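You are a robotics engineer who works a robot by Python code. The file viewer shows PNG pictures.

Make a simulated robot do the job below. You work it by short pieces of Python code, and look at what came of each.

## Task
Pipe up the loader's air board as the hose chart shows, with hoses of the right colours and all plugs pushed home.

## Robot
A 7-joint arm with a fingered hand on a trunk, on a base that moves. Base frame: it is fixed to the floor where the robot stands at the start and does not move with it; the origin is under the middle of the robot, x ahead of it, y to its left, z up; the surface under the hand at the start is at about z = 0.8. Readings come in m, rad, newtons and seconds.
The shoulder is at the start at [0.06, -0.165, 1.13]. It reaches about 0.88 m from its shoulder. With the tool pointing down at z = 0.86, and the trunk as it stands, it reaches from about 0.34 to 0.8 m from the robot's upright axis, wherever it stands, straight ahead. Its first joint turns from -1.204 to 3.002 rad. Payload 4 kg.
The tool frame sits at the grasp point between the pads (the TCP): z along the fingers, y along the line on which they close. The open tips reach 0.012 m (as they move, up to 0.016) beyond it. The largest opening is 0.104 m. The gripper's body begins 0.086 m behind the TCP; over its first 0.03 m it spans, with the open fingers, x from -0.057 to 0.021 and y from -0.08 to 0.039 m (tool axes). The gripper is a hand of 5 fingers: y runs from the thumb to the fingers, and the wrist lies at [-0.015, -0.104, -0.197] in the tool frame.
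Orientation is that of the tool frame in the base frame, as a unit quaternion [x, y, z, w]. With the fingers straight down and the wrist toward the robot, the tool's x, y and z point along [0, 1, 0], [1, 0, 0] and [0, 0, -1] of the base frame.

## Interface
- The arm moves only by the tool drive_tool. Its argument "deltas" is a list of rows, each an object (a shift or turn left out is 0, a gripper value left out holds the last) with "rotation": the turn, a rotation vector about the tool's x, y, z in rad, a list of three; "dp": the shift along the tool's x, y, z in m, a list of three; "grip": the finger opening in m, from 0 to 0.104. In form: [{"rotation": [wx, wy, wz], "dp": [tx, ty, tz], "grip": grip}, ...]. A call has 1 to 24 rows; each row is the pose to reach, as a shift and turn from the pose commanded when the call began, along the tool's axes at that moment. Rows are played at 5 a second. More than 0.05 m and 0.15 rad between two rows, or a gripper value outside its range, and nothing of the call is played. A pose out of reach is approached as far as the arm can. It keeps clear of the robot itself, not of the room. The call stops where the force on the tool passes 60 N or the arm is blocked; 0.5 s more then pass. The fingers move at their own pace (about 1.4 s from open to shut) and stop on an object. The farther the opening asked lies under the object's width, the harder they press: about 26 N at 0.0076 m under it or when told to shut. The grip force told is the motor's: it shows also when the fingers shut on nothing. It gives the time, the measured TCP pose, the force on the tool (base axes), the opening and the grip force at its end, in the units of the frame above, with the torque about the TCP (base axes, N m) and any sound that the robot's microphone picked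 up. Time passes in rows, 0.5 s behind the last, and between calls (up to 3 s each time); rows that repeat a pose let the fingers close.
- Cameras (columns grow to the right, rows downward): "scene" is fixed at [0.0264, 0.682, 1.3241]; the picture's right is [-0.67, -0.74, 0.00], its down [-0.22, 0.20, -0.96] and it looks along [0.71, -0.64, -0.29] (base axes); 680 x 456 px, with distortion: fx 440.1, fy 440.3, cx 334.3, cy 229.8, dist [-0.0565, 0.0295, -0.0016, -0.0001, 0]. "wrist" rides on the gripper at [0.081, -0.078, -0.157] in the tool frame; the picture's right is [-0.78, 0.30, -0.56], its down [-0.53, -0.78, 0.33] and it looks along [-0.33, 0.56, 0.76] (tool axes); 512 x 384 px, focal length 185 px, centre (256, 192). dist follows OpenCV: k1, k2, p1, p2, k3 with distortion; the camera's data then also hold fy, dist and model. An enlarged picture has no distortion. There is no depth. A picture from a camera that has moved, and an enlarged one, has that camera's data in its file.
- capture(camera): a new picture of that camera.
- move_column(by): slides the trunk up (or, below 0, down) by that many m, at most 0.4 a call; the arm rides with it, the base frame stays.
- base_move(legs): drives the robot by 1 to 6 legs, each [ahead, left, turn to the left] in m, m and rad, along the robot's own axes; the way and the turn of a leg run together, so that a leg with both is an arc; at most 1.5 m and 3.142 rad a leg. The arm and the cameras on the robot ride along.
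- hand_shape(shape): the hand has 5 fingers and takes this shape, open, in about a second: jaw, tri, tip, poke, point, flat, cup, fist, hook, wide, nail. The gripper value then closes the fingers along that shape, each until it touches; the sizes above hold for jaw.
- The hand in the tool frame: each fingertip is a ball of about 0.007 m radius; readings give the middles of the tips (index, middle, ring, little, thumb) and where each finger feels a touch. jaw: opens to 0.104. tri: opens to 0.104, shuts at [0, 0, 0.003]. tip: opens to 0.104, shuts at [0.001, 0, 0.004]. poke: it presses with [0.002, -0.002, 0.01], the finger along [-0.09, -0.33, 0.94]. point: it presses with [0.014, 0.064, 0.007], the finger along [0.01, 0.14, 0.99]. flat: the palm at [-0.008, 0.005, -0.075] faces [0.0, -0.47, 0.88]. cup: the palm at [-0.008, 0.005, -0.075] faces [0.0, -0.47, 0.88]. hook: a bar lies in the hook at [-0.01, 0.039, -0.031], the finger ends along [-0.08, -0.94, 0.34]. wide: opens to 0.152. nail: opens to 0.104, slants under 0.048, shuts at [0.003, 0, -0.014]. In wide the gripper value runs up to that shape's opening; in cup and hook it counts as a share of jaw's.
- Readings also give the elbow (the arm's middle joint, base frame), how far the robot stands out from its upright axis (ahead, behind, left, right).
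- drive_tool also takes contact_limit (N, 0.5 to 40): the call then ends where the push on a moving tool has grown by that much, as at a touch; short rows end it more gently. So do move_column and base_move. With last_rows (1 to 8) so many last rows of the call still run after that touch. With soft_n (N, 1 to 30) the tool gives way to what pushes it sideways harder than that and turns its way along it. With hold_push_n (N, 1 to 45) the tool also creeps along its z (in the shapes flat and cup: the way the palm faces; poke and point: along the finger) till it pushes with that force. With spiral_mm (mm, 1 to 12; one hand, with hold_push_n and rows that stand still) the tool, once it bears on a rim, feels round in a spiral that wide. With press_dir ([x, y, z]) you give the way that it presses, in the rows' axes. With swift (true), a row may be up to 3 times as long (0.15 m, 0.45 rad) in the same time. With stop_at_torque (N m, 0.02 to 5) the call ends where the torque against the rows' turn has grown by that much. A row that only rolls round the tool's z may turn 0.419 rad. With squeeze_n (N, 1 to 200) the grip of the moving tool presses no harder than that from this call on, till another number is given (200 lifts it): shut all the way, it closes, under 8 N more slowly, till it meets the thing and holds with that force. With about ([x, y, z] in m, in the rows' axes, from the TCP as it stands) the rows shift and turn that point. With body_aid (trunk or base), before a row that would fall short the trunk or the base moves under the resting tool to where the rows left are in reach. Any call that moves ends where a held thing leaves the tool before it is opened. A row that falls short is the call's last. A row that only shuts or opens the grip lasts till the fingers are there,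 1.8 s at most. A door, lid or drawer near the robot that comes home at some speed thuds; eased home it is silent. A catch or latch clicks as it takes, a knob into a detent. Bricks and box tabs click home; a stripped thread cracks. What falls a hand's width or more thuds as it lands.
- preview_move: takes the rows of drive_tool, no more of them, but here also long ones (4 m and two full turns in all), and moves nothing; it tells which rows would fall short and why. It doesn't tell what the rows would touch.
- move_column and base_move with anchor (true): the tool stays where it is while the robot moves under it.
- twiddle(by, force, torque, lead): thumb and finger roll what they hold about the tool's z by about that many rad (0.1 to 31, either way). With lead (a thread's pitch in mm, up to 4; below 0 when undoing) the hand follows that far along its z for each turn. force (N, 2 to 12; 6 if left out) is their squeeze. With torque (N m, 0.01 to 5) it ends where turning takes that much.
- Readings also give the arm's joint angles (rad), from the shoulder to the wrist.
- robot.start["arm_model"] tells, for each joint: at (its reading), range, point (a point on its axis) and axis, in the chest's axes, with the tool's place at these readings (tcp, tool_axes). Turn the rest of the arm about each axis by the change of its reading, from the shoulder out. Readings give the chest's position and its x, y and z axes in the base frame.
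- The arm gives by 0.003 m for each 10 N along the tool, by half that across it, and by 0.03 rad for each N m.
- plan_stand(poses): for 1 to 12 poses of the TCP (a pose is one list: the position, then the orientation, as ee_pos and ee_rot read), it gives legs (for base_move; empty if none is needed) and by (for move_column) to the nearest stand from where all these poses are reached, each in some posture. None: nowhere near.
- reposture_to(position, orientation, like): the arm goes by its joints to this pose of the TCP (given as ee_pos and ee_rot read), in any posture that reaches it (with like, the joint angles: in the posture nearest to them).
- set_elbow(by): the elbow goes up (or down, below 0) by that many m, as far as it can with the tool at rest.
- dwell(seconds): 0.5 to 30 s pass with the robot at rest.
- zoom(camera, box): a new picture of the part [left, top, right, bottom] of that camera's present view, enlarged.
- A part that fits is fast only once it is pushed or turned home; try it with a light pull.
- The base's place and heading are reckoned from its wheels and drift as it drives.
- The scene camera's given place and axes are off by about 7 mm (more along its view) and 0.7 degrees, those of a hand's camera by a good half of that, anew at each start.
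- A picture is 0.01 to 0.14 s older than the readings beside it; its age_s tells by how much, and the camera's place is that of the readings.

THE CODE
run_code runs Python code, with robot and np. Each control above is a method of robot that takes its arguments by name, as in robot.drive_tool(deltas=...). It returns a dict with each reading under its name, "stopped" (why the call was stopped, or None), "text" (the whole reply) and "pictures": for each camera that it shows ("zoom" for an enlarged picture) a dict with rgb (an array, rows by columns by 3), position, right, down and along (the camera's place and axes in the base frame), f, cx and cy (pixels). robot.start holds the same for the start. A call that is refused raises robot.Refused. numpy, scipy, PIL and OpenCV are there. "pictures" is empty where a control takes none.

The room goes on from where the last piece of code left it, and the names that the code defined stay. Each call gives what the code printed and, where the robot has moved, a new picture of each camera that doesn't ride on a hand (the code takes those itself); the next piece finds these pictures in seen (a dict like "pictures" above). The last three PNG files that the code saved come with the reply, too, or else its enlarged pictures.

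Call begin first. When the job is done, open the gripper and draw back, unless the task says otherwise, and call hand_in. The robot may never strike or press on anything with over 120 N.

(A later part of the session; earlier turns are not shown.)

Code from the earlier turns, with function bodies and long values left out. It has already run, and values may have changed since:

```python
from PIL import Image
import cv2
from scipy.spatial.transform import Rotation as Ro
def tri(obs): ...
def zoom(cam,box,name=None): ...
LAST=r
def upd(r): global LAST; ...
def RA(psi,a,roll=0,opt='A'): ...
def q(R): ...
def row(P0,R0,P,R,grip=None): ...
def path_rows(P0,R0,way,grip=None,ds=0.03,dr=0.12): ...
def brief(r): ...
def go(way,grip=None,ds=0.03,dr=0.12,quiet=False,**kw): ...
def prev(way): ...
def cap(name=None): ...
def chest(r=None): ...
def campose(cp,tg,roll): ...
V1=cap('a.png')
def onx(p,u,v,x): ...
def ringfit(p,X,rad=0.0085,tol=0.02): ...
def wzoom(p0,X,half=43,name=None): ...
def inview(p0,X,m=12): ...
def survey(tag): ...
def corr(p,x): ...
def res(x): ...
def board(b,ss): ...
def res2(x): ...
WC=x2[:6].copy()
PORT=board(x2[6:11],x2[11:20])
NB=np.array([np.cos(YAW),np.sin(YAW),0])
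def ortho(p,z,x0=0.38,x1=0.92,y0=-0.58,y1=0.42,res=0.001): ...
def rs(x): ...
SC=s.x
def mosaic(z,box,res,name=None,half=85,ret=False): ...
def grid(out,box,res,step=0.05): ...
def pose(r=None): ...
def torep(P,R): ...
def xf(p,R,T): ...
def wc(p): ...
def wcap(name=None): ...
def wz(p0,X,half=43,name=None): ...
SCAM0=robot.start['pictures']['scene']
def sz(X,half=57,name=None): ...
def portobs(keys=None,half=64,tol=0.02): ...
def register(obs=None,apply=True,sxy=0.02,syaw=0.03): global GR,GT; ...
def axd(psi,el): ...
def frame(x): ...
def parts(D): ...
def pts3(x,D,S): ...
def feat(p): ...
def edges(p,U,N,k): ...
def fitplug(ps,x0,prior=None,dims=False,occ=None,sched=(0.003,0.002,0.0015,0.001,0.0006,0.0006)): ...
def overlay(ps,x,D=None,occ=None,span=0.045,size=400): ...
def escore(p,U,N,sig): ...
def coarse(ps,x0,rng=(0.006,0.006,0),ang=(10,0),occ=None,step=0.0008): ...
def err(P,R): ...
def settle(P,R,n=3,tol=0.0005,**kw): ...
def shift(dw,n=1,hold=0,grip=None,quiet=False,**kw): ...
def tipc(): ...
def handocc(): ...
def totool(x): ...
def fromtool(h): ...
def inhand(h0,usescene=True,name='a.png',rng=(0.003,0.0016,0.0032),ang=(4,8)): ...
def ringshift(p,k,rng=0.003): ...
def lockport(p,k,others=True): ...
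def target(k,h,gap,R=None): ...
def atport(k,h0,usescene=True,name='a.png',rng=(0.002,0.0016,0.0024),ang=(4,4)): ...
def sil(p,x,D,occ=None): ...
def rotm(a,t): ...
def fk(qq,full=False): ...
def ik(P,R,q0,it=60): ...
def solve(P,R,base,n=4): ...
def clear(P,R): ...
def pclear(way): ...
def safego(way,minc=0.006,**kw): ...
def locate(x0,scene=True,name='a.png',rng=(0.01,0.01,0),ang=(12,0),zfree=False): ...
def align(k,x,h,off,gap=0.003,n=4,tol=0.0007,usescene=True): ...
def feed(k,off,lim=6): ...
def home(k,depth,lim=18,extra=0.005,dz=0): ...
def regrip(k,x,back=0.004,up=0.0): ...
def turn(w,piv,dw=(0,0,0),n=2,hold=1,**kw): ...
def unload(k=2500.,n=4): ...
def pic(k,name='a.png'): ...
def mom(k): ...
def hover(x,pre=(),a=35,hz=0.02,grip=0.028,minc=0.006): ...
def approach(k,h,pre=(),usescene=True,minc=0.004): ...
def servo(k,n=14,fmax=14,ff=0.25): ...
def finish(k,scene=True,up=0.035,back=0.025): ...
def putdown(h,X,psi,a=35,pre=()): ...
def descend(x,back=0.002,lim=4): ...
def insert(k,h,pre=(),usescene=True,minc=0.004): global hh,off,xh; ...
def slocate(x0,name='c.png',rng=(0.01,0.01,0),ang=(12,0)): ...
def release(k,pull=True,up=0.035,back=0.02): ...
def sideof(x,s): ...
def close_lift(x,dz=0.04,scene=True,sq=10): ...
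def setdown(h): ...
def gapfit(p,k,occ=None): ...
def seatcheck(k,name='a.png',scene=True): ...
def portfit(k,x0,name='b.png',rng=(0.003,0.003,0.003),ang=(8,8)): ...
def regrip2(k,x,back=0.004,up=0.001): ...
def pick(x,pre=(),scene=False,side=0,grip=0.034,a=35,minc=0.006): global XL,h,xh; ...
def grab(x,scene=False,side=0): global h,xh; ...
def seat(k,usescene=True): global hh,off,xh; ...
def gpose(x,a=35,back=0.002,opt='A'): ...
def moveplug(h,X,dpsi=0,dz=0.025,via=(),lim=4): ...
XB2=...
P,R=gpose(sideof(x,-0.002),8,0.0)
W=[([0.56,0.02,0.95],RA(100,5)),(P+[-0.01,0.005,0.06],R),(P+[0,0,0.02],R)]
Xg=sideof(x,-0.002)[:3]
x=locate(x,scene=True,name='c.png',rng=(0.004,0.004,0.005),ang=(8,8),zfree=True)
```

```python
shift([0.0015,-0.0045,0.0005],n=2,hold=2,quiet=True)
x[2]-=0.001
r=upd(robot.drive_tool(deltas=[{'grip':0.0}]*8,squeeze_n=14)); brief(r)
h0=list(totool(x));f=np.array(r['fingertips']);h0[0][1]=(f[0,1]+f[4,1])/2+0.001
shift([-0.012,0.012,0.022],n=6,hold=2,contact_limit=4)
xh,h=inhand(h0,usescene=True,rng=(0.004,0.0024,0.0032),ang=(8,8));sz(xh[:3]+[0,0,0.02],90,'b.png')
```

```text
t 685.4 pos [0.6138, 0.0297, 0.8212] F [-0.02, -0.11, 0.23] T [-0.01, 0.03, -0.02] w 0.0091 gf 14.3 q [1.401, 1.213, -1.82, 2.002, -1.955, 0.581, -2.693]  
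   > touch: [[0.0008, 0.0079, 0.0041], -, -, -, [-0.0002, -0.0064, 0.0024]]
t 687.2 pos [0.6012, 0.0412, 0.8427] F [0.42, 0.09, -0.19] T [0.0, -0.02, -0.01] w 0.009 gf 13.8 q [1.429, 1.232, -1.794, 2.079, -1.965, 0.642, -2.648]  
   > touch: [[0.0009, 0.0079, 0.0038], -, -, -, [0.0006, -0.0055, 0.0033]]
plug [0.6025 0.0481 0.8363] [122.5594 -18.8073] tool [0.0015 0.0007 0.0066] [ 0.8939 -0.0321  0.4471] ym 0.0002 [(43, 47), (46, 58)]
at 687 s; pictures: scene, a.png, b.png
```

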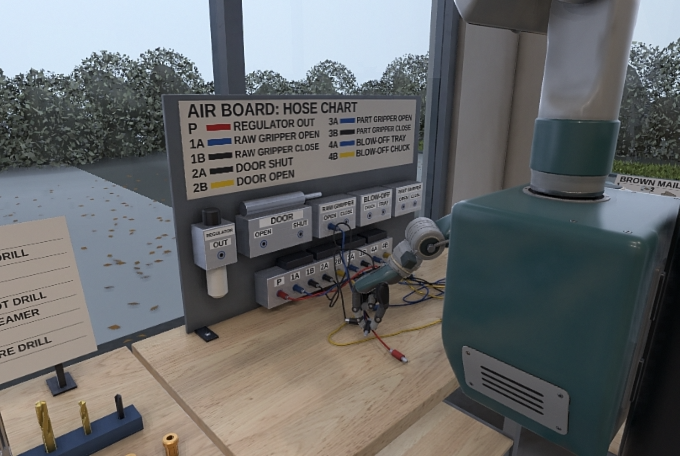

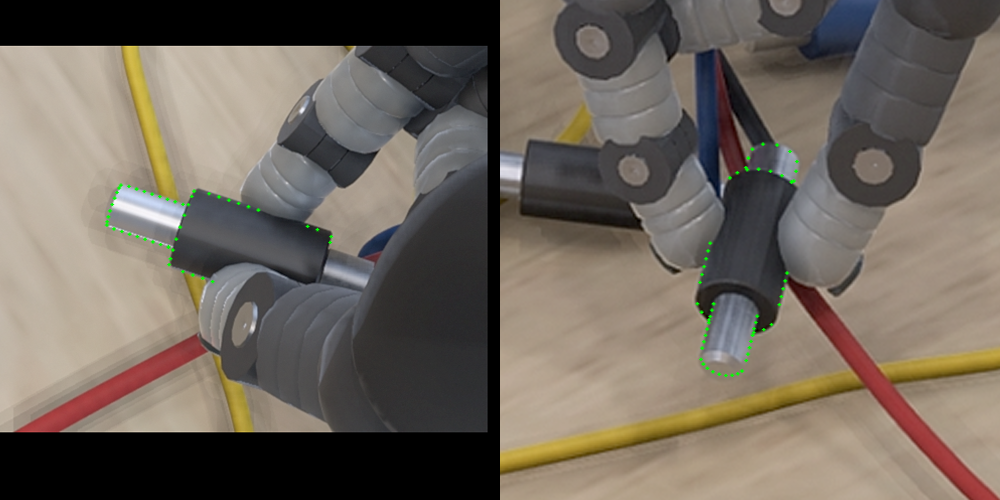

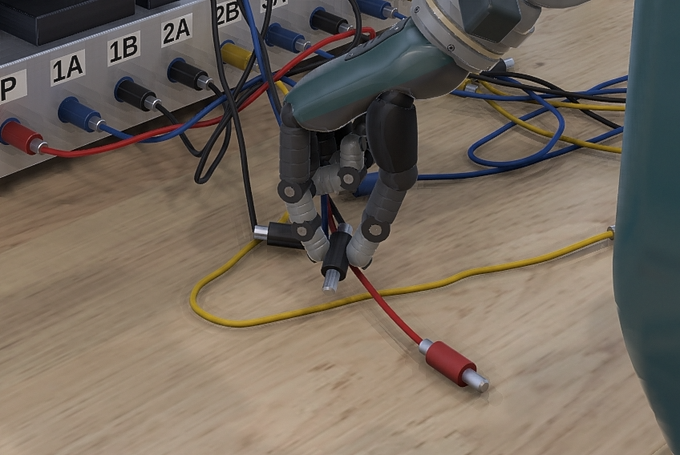

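```python
r=upd(robot.drive_tool(deltas=[{'grip':0.0}]*3,squeeze_n=20))
r=safego([([0.59,0.0,0.865],RA(110,8)),([0.585,-0.06,0.90],RA(90,12)),([0.62,-0.11,0.97],RA(45,22))],contact_limit=4)
print(LAST.get('mean force',LAST['ft_force']))
xh,h=inhand(h,usescene=True,name='a.png',ang=(8,12));sz([0.70,-0.04,0.90],110,'b.png');cap('c.png')
```

```text
clear (0.0775, 'pip-table')
t 697.0 pos [0.6174, -0.1135, 0.9705] F [0.2, 0.1, -1.2] T [0.01, -0.02, 0.01] w 0.0084 gf 20.0 q [1.517, 1.536, -1.539, 2.246, -2.258, 1.204, -1.386]  
   > touch: [[0.001, 0.0083, 0.004], -, -, -, [-0.0013, -0.0067, 0.0035]]
[0.2, 0.1, -1.2]
plug [ 0.6207 -0.1077  0.9651] [57.1672 -6.7781] tool [-0.0004 -0.0001  0.0057] [ 0.8548 -0.2069  0.4758] ym 0.0007 [(41, 44), (40, 53)]
at 697 s; pictures: scene, a.png, b.png, c.png
```

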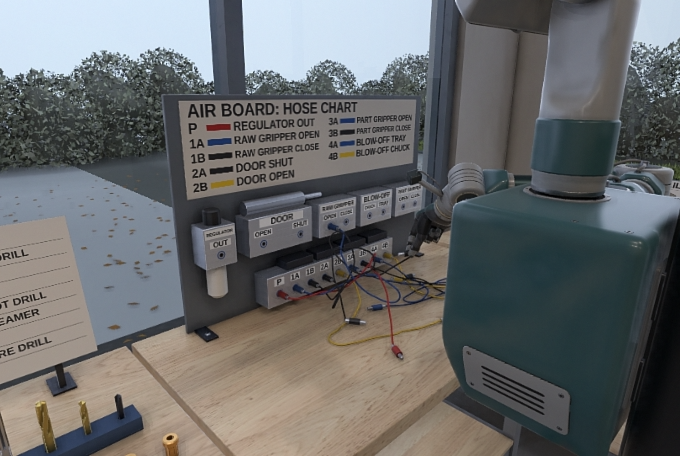

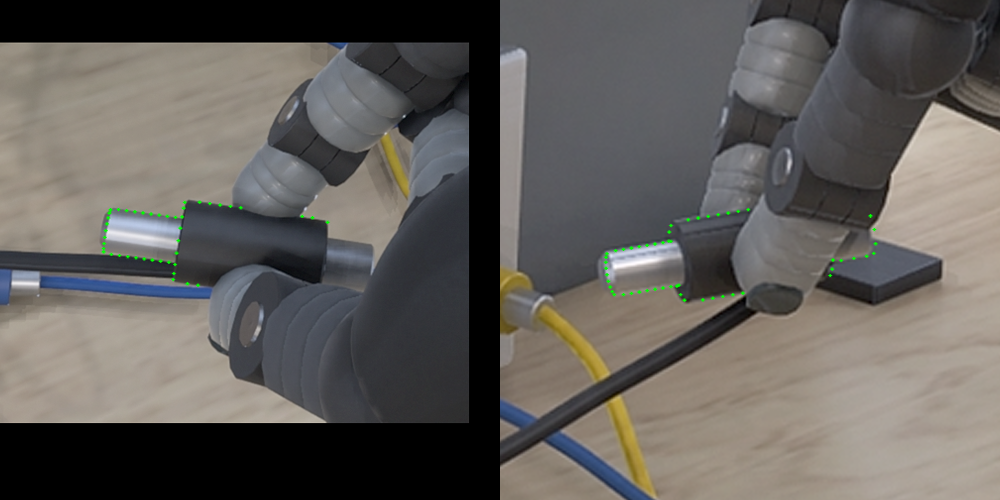

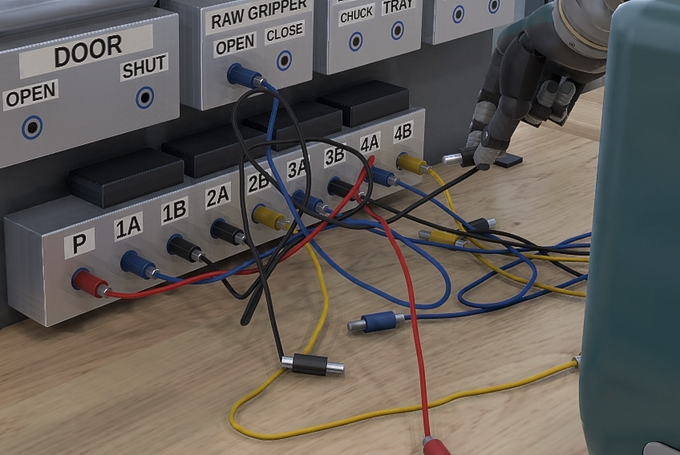

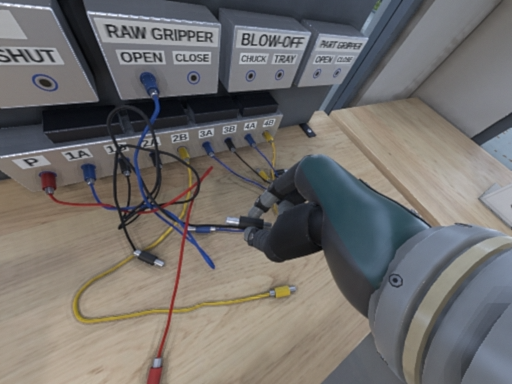

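```python
za=zoom('wrist',[90,95,230,200]);zb=zoom('wrist',[90,165,230,270]);zc=zoom('scene',[300,225,413,301])
Image.fromarray(cv2.resize(za['rgb'],None,fx=1.7,fy=1.7,interpolation=cv2.INTER_CUBIC)).save('a.png')
Image.fromarray(cv2.resize(zb['rgb'],None,fx=1.7,fy=1.7,interpolation=cv2.INTER_CUBIC)).save('b.png')
Image.fromarray(cv2.resize(zc['rgb'],None,fx=1.5,fy=1.5,interpolation=cv2.INTER_CUBIC)).save('c.png')
```

```text
at 697 s; pictures: a.png, b.png, c.png
```

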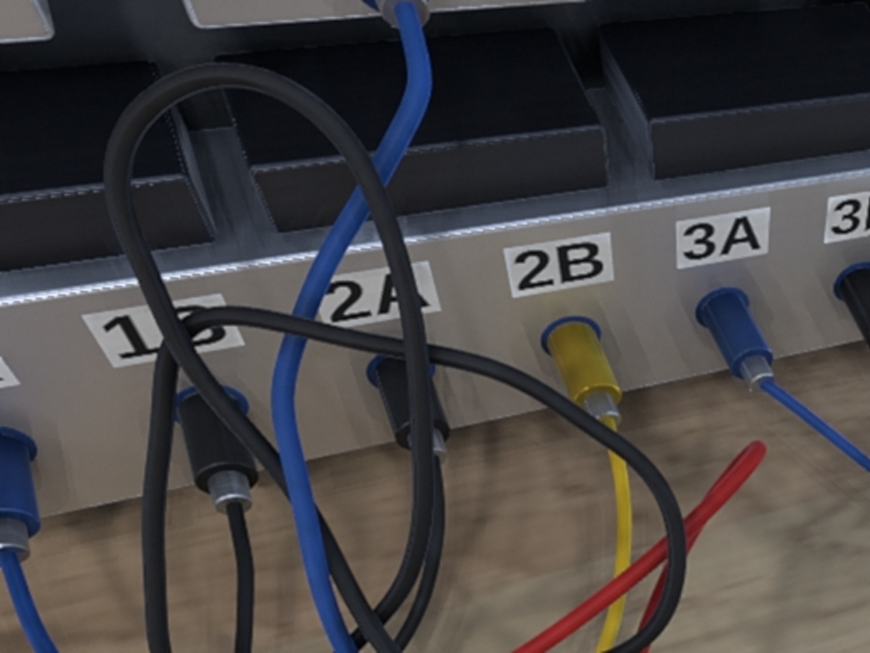

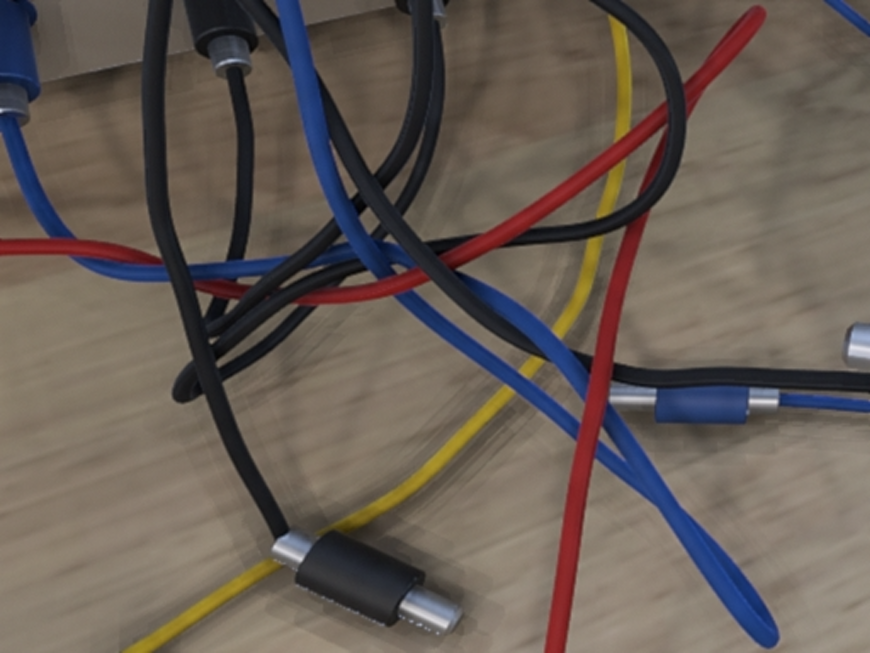

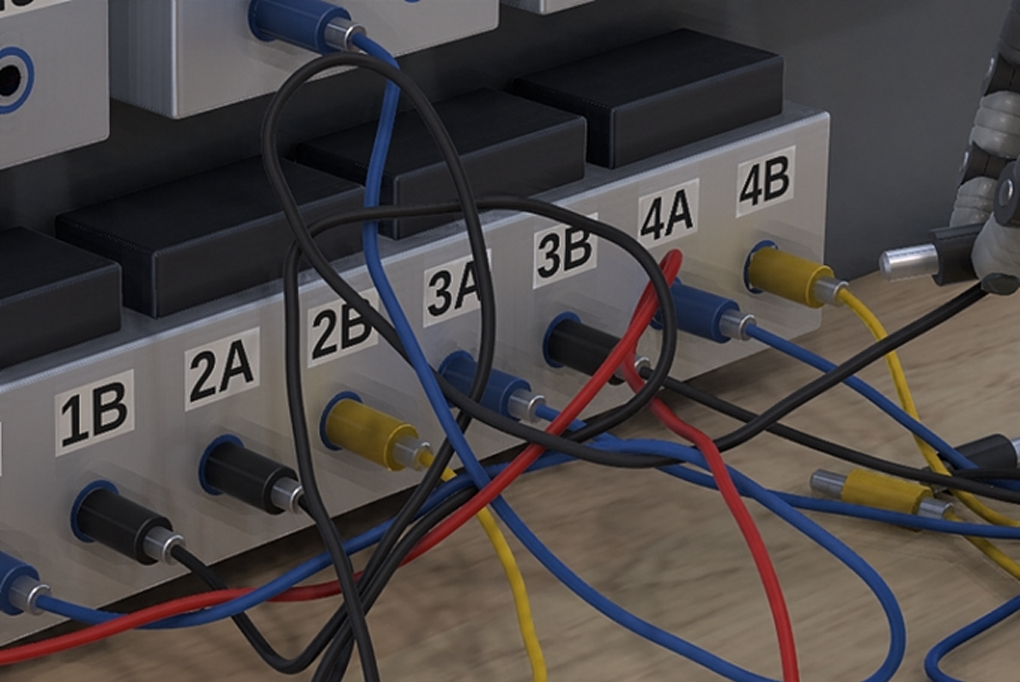

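```python
r=safego([([0.68,-0.135,1.01],RA(15,28)),([0.74,-0.13,1.01],RA(-3,29))],contact_limit=4)
xh,h=inhand(h,usescene=True,name='b.png',ang=(12,8))
res_=approach('RC',h)
if res_: xh,hh,off=res_
```

```text
clear (0.0991, 'thenar-RO')
t 703.0 pos [0.7386, -0.1359, 1.0082] F [0.2, -0.1, -0.3] T [-0.03, 0.0, -0.02] w 0.0084 gf 20.3 q [1.543, 1.005, -1.47, 1.778, -2.367, 1.812, -0.707]  
   > touch: [[0.0008, 0.0084, 0.0032], -, -, -, [-0.0008, -0.0055, 0.0022]]
plug [ 0.7429 -0.1317  1.005 ] [6.2939 3.4779] tool [0.0004 0.0004 0.0039] [ 0.893  -0.1614  0.4201] ym 0.0007 [(30, 45), (32, 52)]
clear (0.0633, 'thenar-RO')
t 705.1 pos [0.7731, -0.123, 1.003] F [1.0, 0.7, -0.7] T [0.02, 0.01, 0.0] w 0.0084 gf 19.9 q [1.548, 0.843, -1.48, 1.559, -2.349, 1.864, -0.714]  
   > touch: [[0.0006, 0.0079, 0.0036], -, -, -, [-0.001, -0.0063, 0.0024]]
plug [ 0.7769 -0.1194  0.9961] [ 2.4212 -3.9815] tool [-0.0013  0.0008  0.0071] [ 0.8581 -0.1826  0.48  ] ym 0.0007 [(34, 42), (33, 45)]
clear (0.0415, 'thenar-face')
  ring [('RC', [1.3, -0.9], 0.24)]
  ring [('RC', [-0.1, 0.0], 0.44)]
RC tip (in,left,up) mm [-8.9  0.6  0.7] yaw,el [1.1 0. ] tool [-0.0009  0.0005  0.0054] [ 0.8522 -0.2016  0.4828] ym 0.0007 [(43, 44), (38, 44)]
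  ring [('RC', [0.2, -0.6], 0.17)]
  ring [('RC', [-0.2, 0.2], 0.35)]
RC tip (in,left,up) mm [-5.7  0.7  0.5] yaw,el [ 0.7 -0.6] tool [-0.0014  0.0005  0.0061] [ 0.8494 -0.1933  0.4912] ym 0.0007 [(42, 43), (40, 44)]
  ring [('RC', [0.3, -1.8], 0.15)]
  ring [('RC', [-0.2, 0.2], 0.32)]
RC tip (in,left,up) mm [-4.  -0.1  0.5] yaw,el [ 0.4 -0.8] tool [-0.0002 -0.0004  0.0049] [ 0.8484 -0.1879  0.4948] ym 0.0007 [(42, 48), (36, 42)]
clear (0.037, 'thenar-face') (0.026, 'thenar-face')
at 709 s; pictures: scene, b.png, c.png, a.png
```

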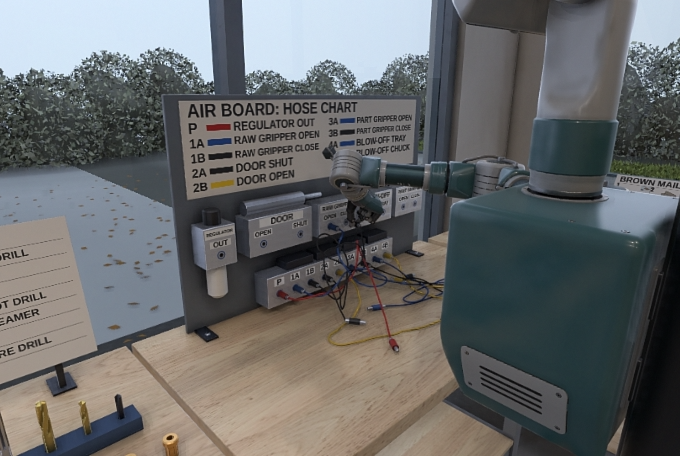

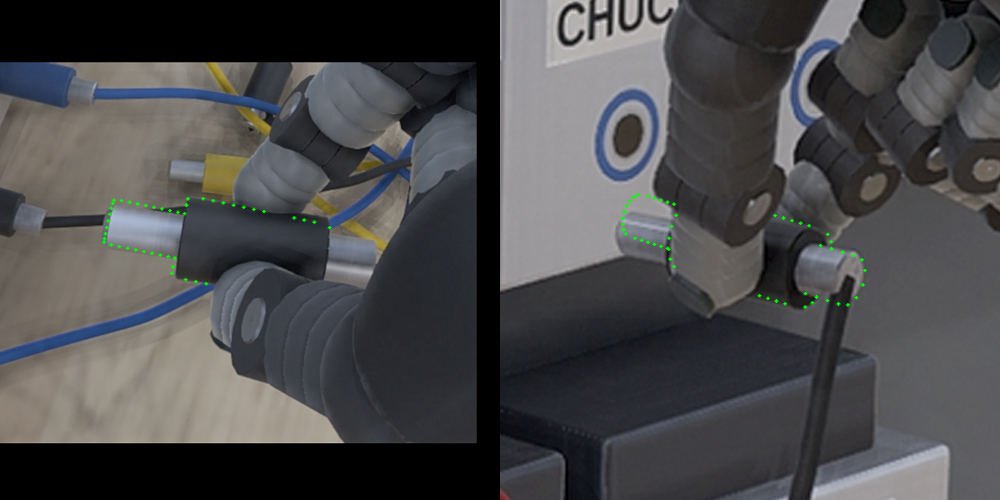

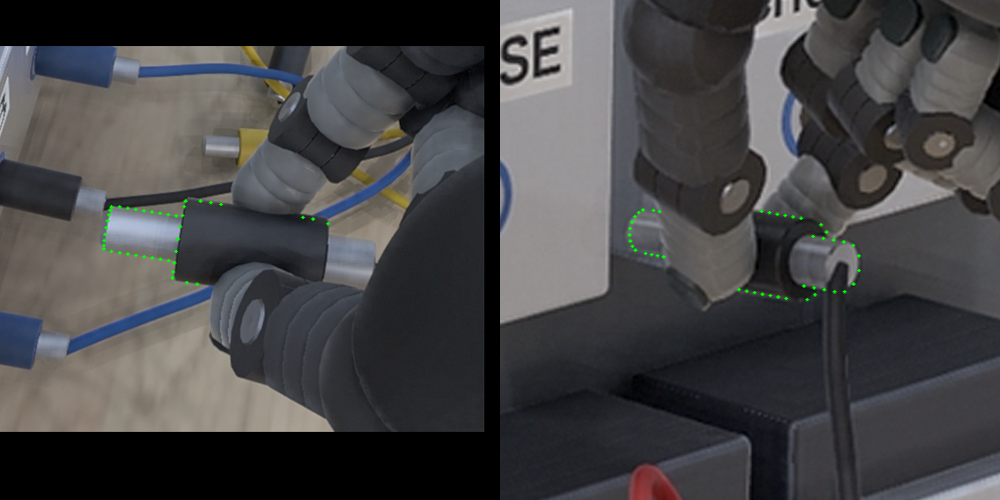

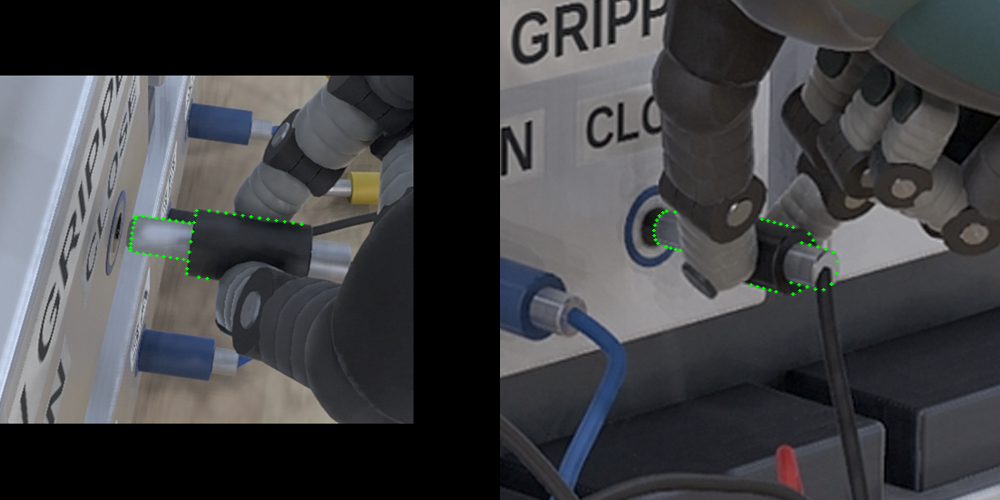

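```python
Xc,e_=tri([(corr(V1,WC),231,65),(corr(SCAM0,SC),347.5,154.5)]);print(Xc,e_,'plate behind face',(Xc-PORT['P'])@NB)
P,R=pose();cam=P+R@np.array([0.081,-0.078,-0.157]);print('cam to face',(cam-PORT['P'])@NB,cam)
if (Xc-cam)@NB>0.022+0.02+0.01: sn=seat('RC')
```

```text
[ 0.9015 -0.1718  1.1604] [0.0008, 0.0008] plate behind face 0.05282749180552173
cam to face -0.024546365863317668 [ 0.8209 -0.0401  1.1711]
t 711.4 pos [0.823, -0.1242, 0.9951] F [-0.2, -0.4, -0.9] T [0.0, -0.01, 0.0] w 0.0084 gf 20.0 q [1.534, 0.745, -1.494, 1.368, -2.417, 1.747, -0.712] STOP stopped in row 10: the force on the tool changed by as much as was asked; the commanded pose now lies on the row's line, as far along as the tool got
   > touch: [[0.0011, 0.0082, 0.0044], -, -, -, [-0.0014, -0.006, 0.0035]]
   > stopped in row 10: the force on the tool changed by as much as was asked; the commanded pose now lies on the row's line, as far along as the tool got
tip depth by arm 5.8
no ring
  ring [('RC', [-0.3, 0.1], 0.19)]
RC tip (in,left,up) mm [ 4.4 -1.9 -1. ] yaw,el [-1.2 -2.7] tool [-0.0016  0.0008  0.0048] [ 0.8355 -0.1595  0.5258] ym 0.0007 [(16, 27), (27, 30)]
0 F [-2.2 -0.1 -0.3] m [-0.01  0.    0.  ] d [0.3 0.3 0.1] gf 20.3 tips [  1  11   4  -2 -10   2]  
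1 F [-5.  -0.8  0.5] m [0.03 0.01 0.01] d [ 1.2 -0.8 -1.1] gf 20.1 tips [  1  11   4  -3 -10   3]  
2 F [-7.2 -1.   0.9] m [-0.04  0.01 -0.02] d [ 2.1  0.2 -0.3] gf 19.7 tips [  1  11   4  -3 -10   3]  
3 F [-10.1  -0.6   1.4] m [-0.05 -0.02 -0.05] d [ 3.9 -0.4 -1. ] gf 20.1 tips [  1  11   4  -3 -10   3]  
4 F [-12.2  -0.9   1.5] m [ 0.03 -0.02 -0.07] d [ 3.5  1.7 -0.1] gf 20.1 tips [  1  11   4  -3 -10   3]  
5 F [-10.6  -2.9   1.6] m [ 0.06 -0.01 -0.  ] d [6.8 2.2 1.2] gf 20.0 tips [ 2 13  4 -2 -9  2] snap 
final push [-10.7, -1.7, 1.1]
unloaded [2.24, -1.44, 0.1]
pull N 4.1 moved mm -0.2
t 725.1 pos [0.8033, -0.1246, 1.0304] F [-0.6, 0.1, 0.3] T [-0.01, 0.04, 0.02] w 0.0262 gf 0.0 q [1.587, 0.787, -1.475, 1.459, -2.386, 1.829, -0.724]  
RC wrist gap mm -0.8 score 0.7 ring 0.11
RC scene gap mm -0.4 score 0.85 ring 0.27
at 725 s; pictures: scene, b.png, a.png, c.png
```

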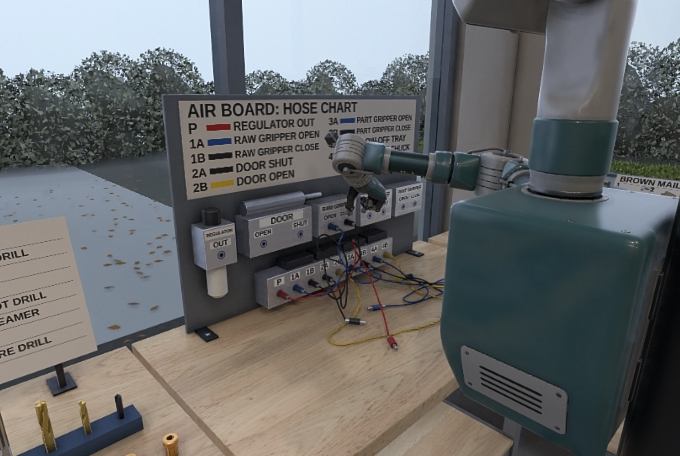

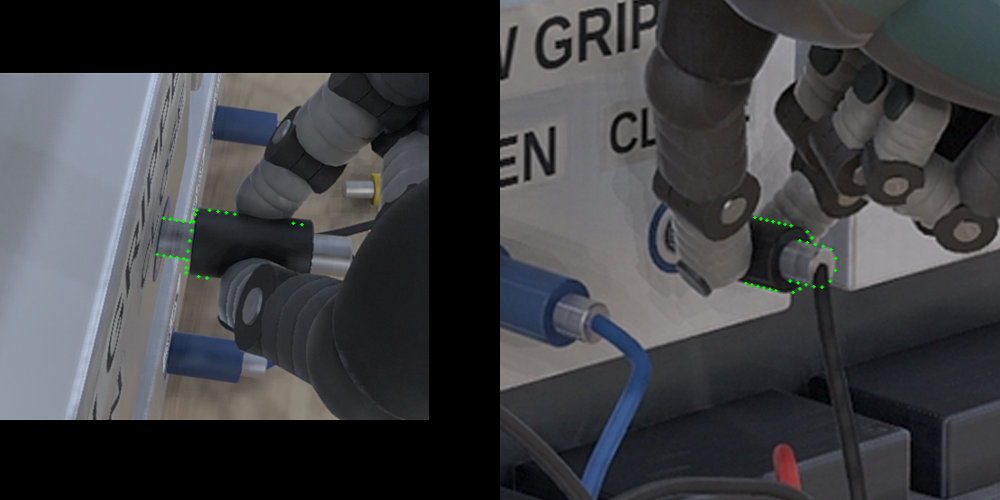

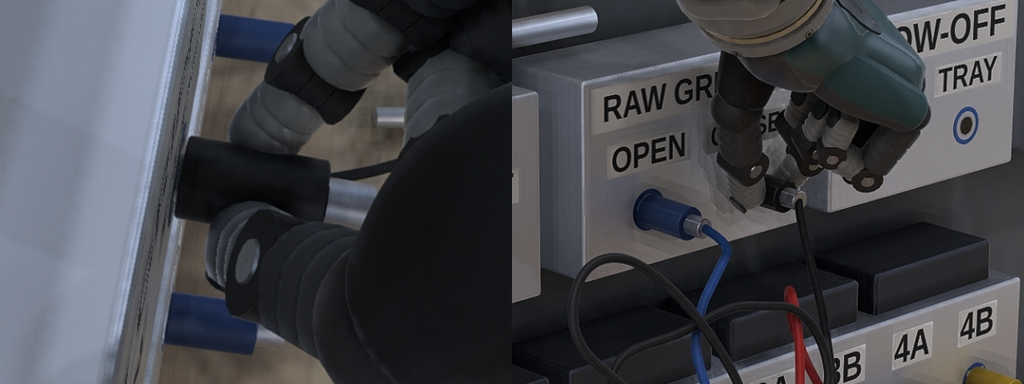

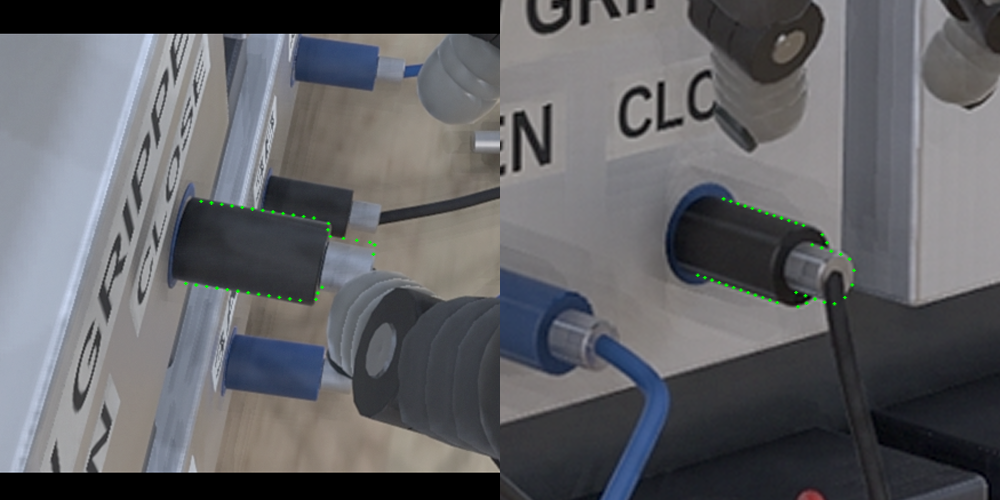

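```python
safego([([0.74,-0.12,1.09],RA(0,33)),([0.58,-0.13,1.08],RA(35,25)),([0.55,-0.16,1.0],RA(55,10))],contact_limit=5)
mosaic(0.807,(0.44,0.80,-0.24,0.16),0.0004,'a.png',half=55)
p0=wcap();V_a=wz(p0,[0.72,-0.05,0.88],130,'b.png');S_a=sz([0.70,-0.03,0.87],100,'c.png')
```

```text
clear (0.0774, 'pip-face')
t 739.2 pos [0.546, -0.1625, 0.9998] F [0.0, -1.5, 0.7] T [-0.01, -0.05, -0.01] w 0.0262 gf 0.0 q [1.527, 1.745, -1.377, 2.302, -2.016, 1.295, -1.859]
at 739 s; pictures: scene, a.png, b.png, c.png
```

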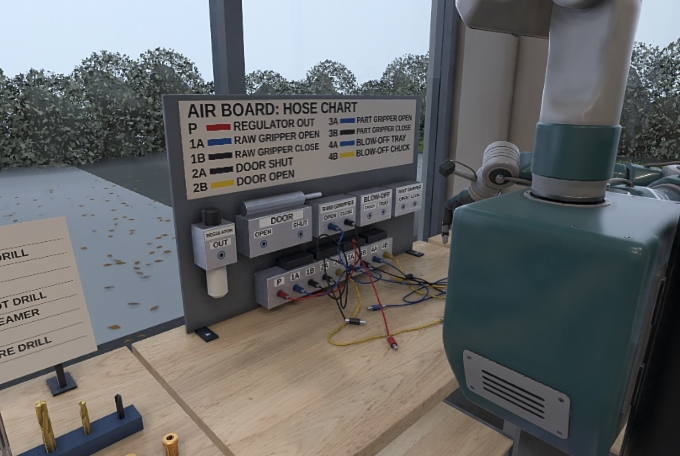

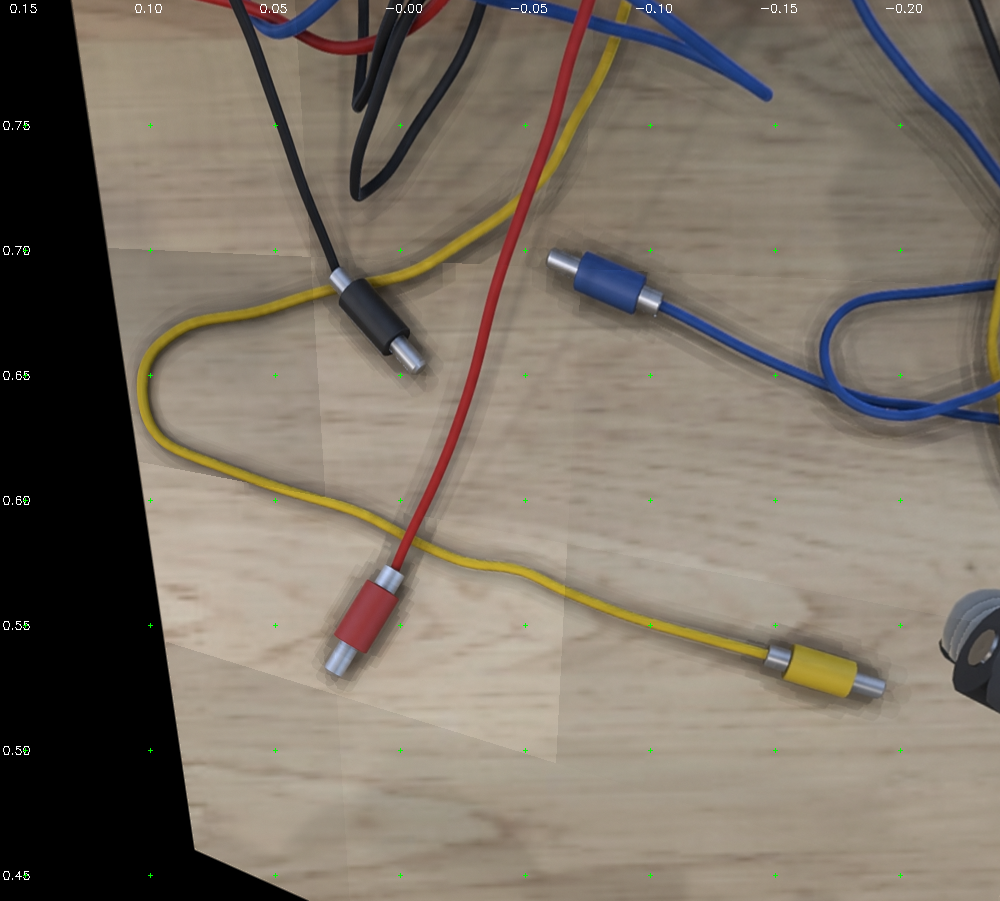

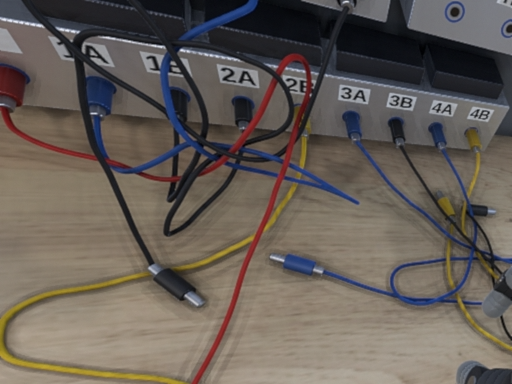

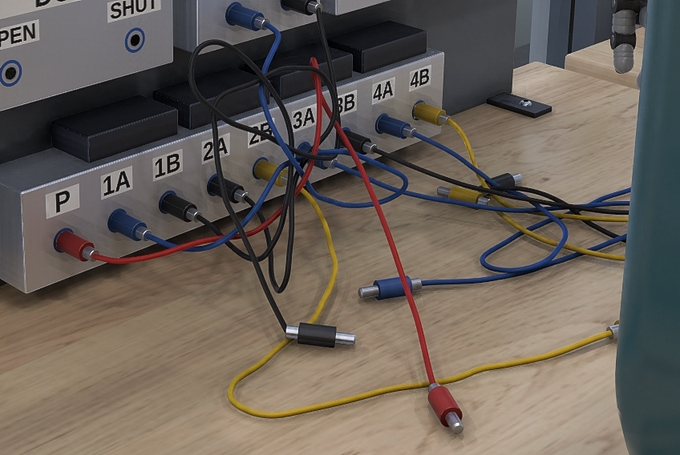

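```python
x=locate(np.r_[0.672,0.012,0.807,np.radians(-140),0],scene=True,name='c.png',rng=(0.006,0.006,0.002),ang=(8,8),zfree=True)
P,R=gpose(x,0,-0.002,'B')
W=[([0.56,0.0,1.0],RA(45,5)),([0.62,0.05,0.91],R),(P+[-0.01,0.01,0.05],R),(P+[0,0,0.02],R)]
r=safego(W,grip=0.031,contact_limit=4); upd(robot.dwell(seconds=0.5))
x=locate(x,scene=False,rng=(0.005,0.005,0),ang=(8,0),name='b.png');sz(x[:3]+[0,0,0.04],90,'a.png')
```

```text
plug [0.6753 0.0153 0.8076] [-138.2843   -4.0539] [(55, 75), (65, 77)]
clear (0.0553, 'pip-table')
t 754.8 pos [0.6727, 0.0098, 0.83] F [1.6, 0.4, -0.3] T [-0.01, 0.03, 0.05] w 0.0285 gf 0.1 q [1.419, 0.822, -1.745, 1.899, -2.36, 1.604, -1.133]  
plug [0.6749 0.0149 0.807 ] [-139.5568   -1.2695] [(50, 53)]
at 755 s; pictures: scene, c.png, b.png, a.png
```

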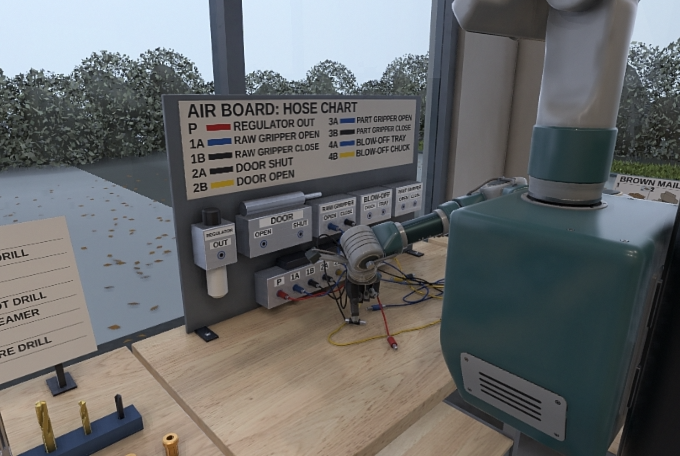

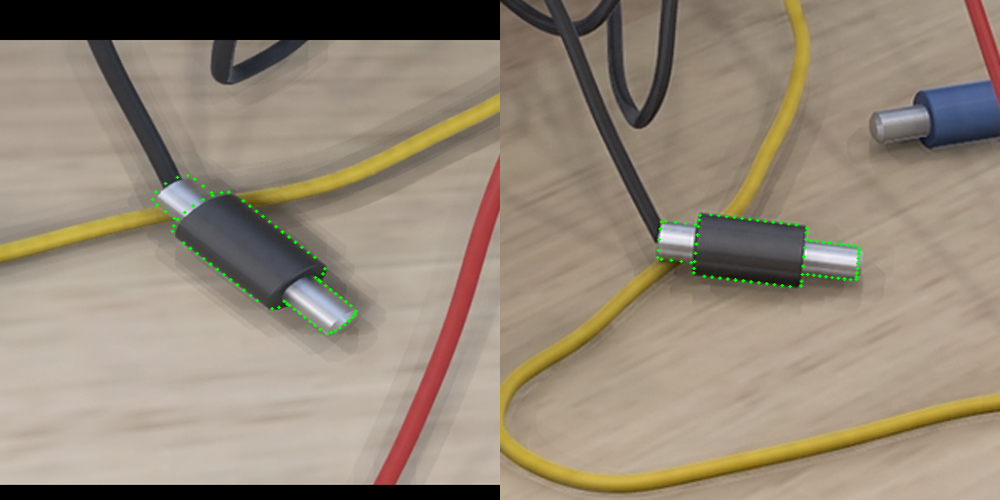

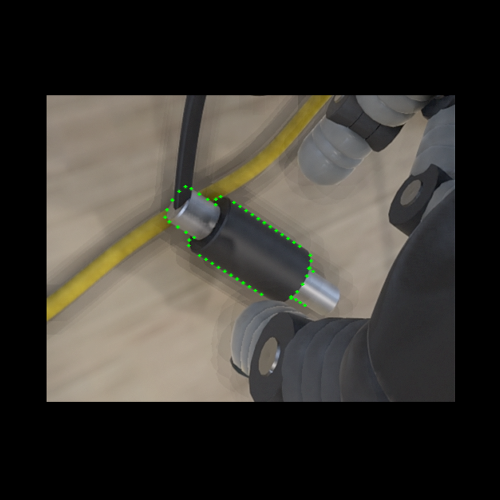

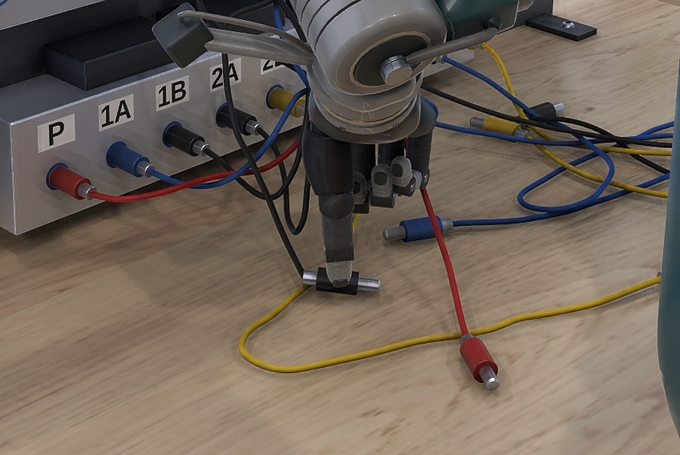

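```python
e=descend(x,back=-0.002)
if abs(e[2])<0.0045:
    xh,h=close_lift(x,dz=0.025,scene=True); r=upd(robot.drive_tool(deltas=[{'grip':0.0}]*3,squeeze_n=18))
    P0,R0=pose()
    r=moveplug(h,[0.585,0.135],dpsi=-55,via=[(P0+[-0.05,0.05,0.005],Ro.from_rotvec([0,0,-0.2]).as_matrix()@R0)])
    if r and not r['stopped']:
        x=setdown(h); XA1=x.copy(); sz([0.68,0.03,0.87],110,'c.png')
```

```text
tip-target along,left,up [1.5 0.2 0.5] [-0.15, -0.31, 2.23] 0.0273 [[0.0022, 0.0107, 0.006], None, None, None, [0.0014, -0.0053, 0.0011]]
t 761.4 pos [0.6716, 0.007, 0.8136] F [0.65, -1.21, 4.55] T [-0.06, -0.07, 0.0] w 0.0043 gf 10.1 q [1.388, 0.819, -1.761, 1.885, -2.395, 1.58, -1.114]  
   > touch: [[0.0023, 0.0097, 0.0072], -, -, -, [0.0009, -0.0064, 0.0043]]
t 763.8 pos [0.6708, 0.0078, 0.8357] F [-0.2, -0.5, 0.3] T [-0.03, 0.02, -0.02] w 0.0044 gf 10.0 q [1.424, 0.834, -1.738, 1.916, -2.356, 1.614, -1.134]  
   > touch: [[0.0015, 0.0068, 0.0035], -, -, -, [0.0007, -0.0062, 0.0045]]
[ 0.0014  0.0126  0.0051  0.0004 -0.0122  0.0033] span 0.02488533704814946
plug [0.6759 0.0147 0.8294] [-133.1587   -1.7228] tool [0.0039 0.0004 0.0063] [-0.9957  0.0875  0.0319] ym 0.0002 [(27, 34), (51, 58)]
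clear (0.0607, 'pip-table')
t 771.3 pos [0.581, 0.1328, 0.839] F [0.6, 0.3, -0.3] T [0.01, 0.0, -0.02] w 0.004 gf 18.2 q [1.539, 0.368, -1.885, 1.751, -1.625, 1.897, 0.063]  
   > touch: [[0.0003, 0.0068, 0.0048], -, -, -, [0.001, -0.0056, 0.0018]]
t 775.2 pos [0.5796, 0.132, 0.8131] F [-0.1, -0.6, 0.6] T [-0.06, 0.04, 0.02] w 0.004 gf 17.5 q [1.58, 0.328, -2.007, 1.724, -1.593, 1.782, 0.063] STOP stopped in row 8: the force on the tool changed by as much as was asked; the commanded pose now lies on the row's line, as far along as the tool got
   > touch: [[0.0008, 0.0086, 0.005], -, -, -, [0.0012, -0.0079, 0.003]]
   > stopped in row 8: the force on the tool changed by as much as was asked; the commanded pose now lies on the row's line, as far along as the tool got
plug [0.5891 0.1326 0.8068] [155.2586  -0.1797] [(63, 66)]
at 778 s; pictures: scene, a.png, b.png, c.png
```

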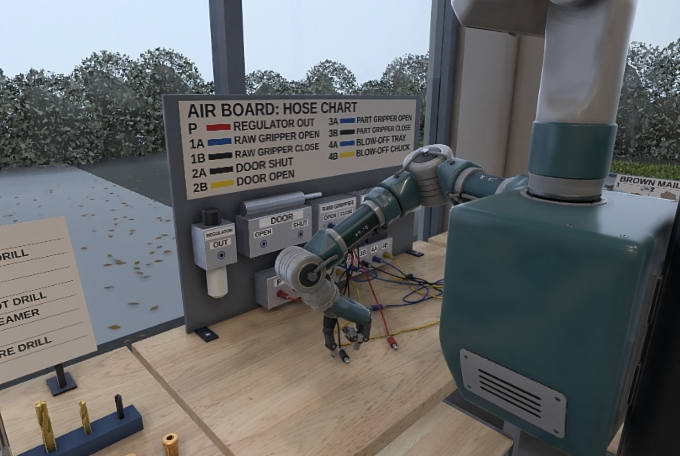

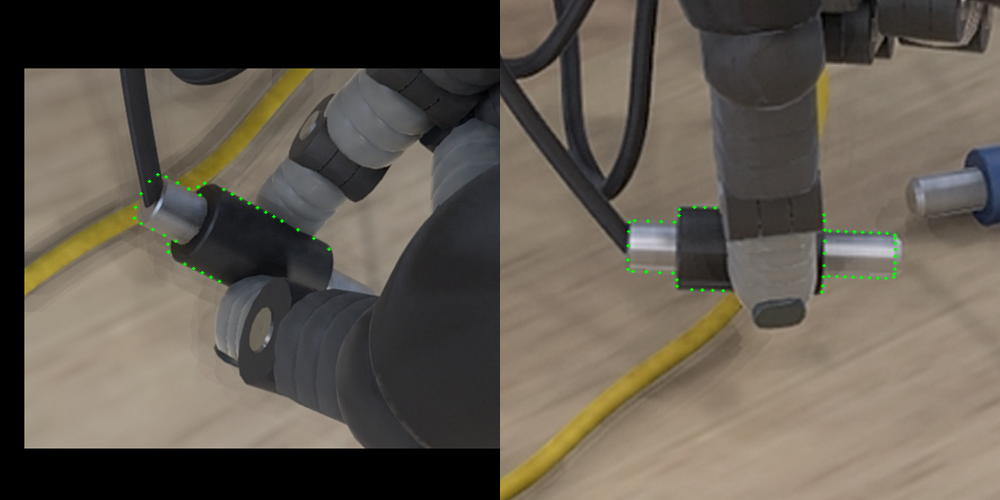

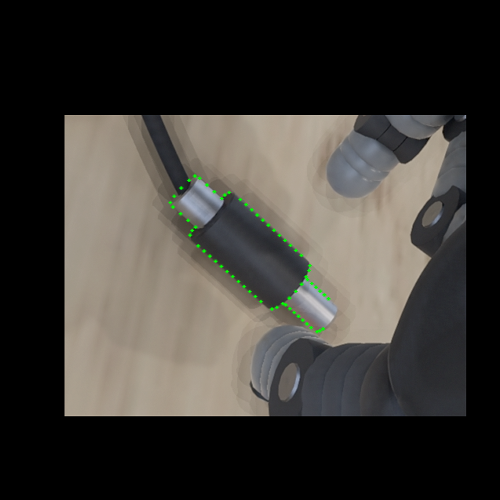

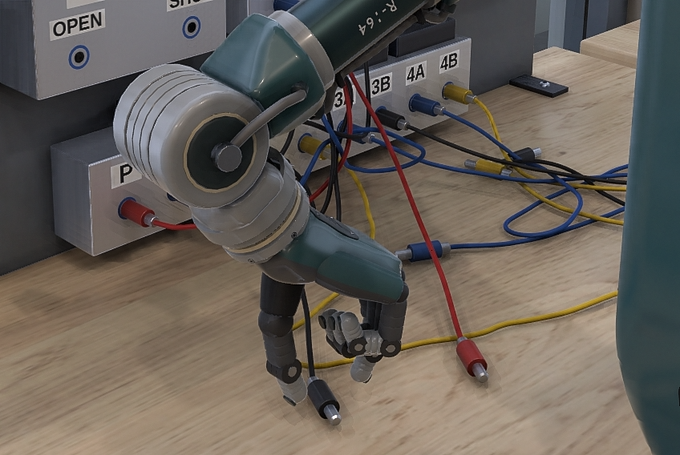

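```python
safego([([0.56,0.14,0.90],pose()[1]),([0.53,0.14,0.96],RA(-80,20))],grip=0.034)
x=XA1.copy();x[3]-=2*np.pi
ok=pick(x,pre=[([0.53,0.15,0.96],RA(-140,25)),([0.56,0.145,0.93],RA(-195,30))],scene=True,a=32)
```

```text
clear (0.0762, 'pip-table')
t 781.3 pos [0.5289, 0.1368, 0.963] F [-1.3, -0.4, -0.3] T [-0.02, 0.0, 0.01] w 0.0363 gf 0.0 q [1.972, 0.29, -2.105, 1.71, -0.805, 1.738, 1.126]  
clear (0.0344, 'pip4-table')
t 786.3 pos [0.59, 0.1291, 0.8289] F [0.6, 0.4, 1.0] T [-0.01, -0.01, 0.01] w 0.0363 gf 0.0 q [1.651, 0.801, -2.197, 1.593, -0.464, 0.787, 2.25]  
plug [0.59   0.1321 0.8068] [-204.6509   -0.4566] [(52, 53)]
tip-target along,left,up [ 0.2 -0.9  2. ] [0.06, -0.36, 3.06] 0.0364 [None, None, None, None, [-0.0046, -0.0265, 0.0106]]
t 792.7 pos [0.5935, 0.1251, 0.813] F [-0.06, -0.64, 2.94] T [-0.06, 0.03, 0.02] w 0.0077 gf 10.2 q [1.609, 0.791, -2.19, 1.557, -0.461, 0.787, 2.218]  
   > touch: [[0.0016, 0.006, 0.0041], -, -, -, [0.0002, -0.0104, 0.0071]]
t 795.3 pos [0.5928, 0.1248, 0.8496] F [-0.5, -0.3, 0.0] T [0.0, -0.01, 0.01] w 0.0072 gf 4.4 q [1.702, 0.82, -2.199, 1.616, -0.471, 0.813, 2.286]  
   > touch: [[0.0009, 0.0062, 0.005], -, -, -, [-0.0001, -0.0079, 0.0045]]
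[ 0.0018  0.0108  0.0049  0.0003 -0.0141  0.0035] span 0.024984395129760494
plug [0.5896 0.1302 0.8441] [158.2947   0.0113] tool [ 0.0012 -0.0013  0.0073] [ 0.8465 -0.0567  0.5293] ym -0.0016 [(48, 48), (43, 56)]
gf 8.9 u -0.005252002837701563
at 796 s; pictures: scene, b.png, a.png
```

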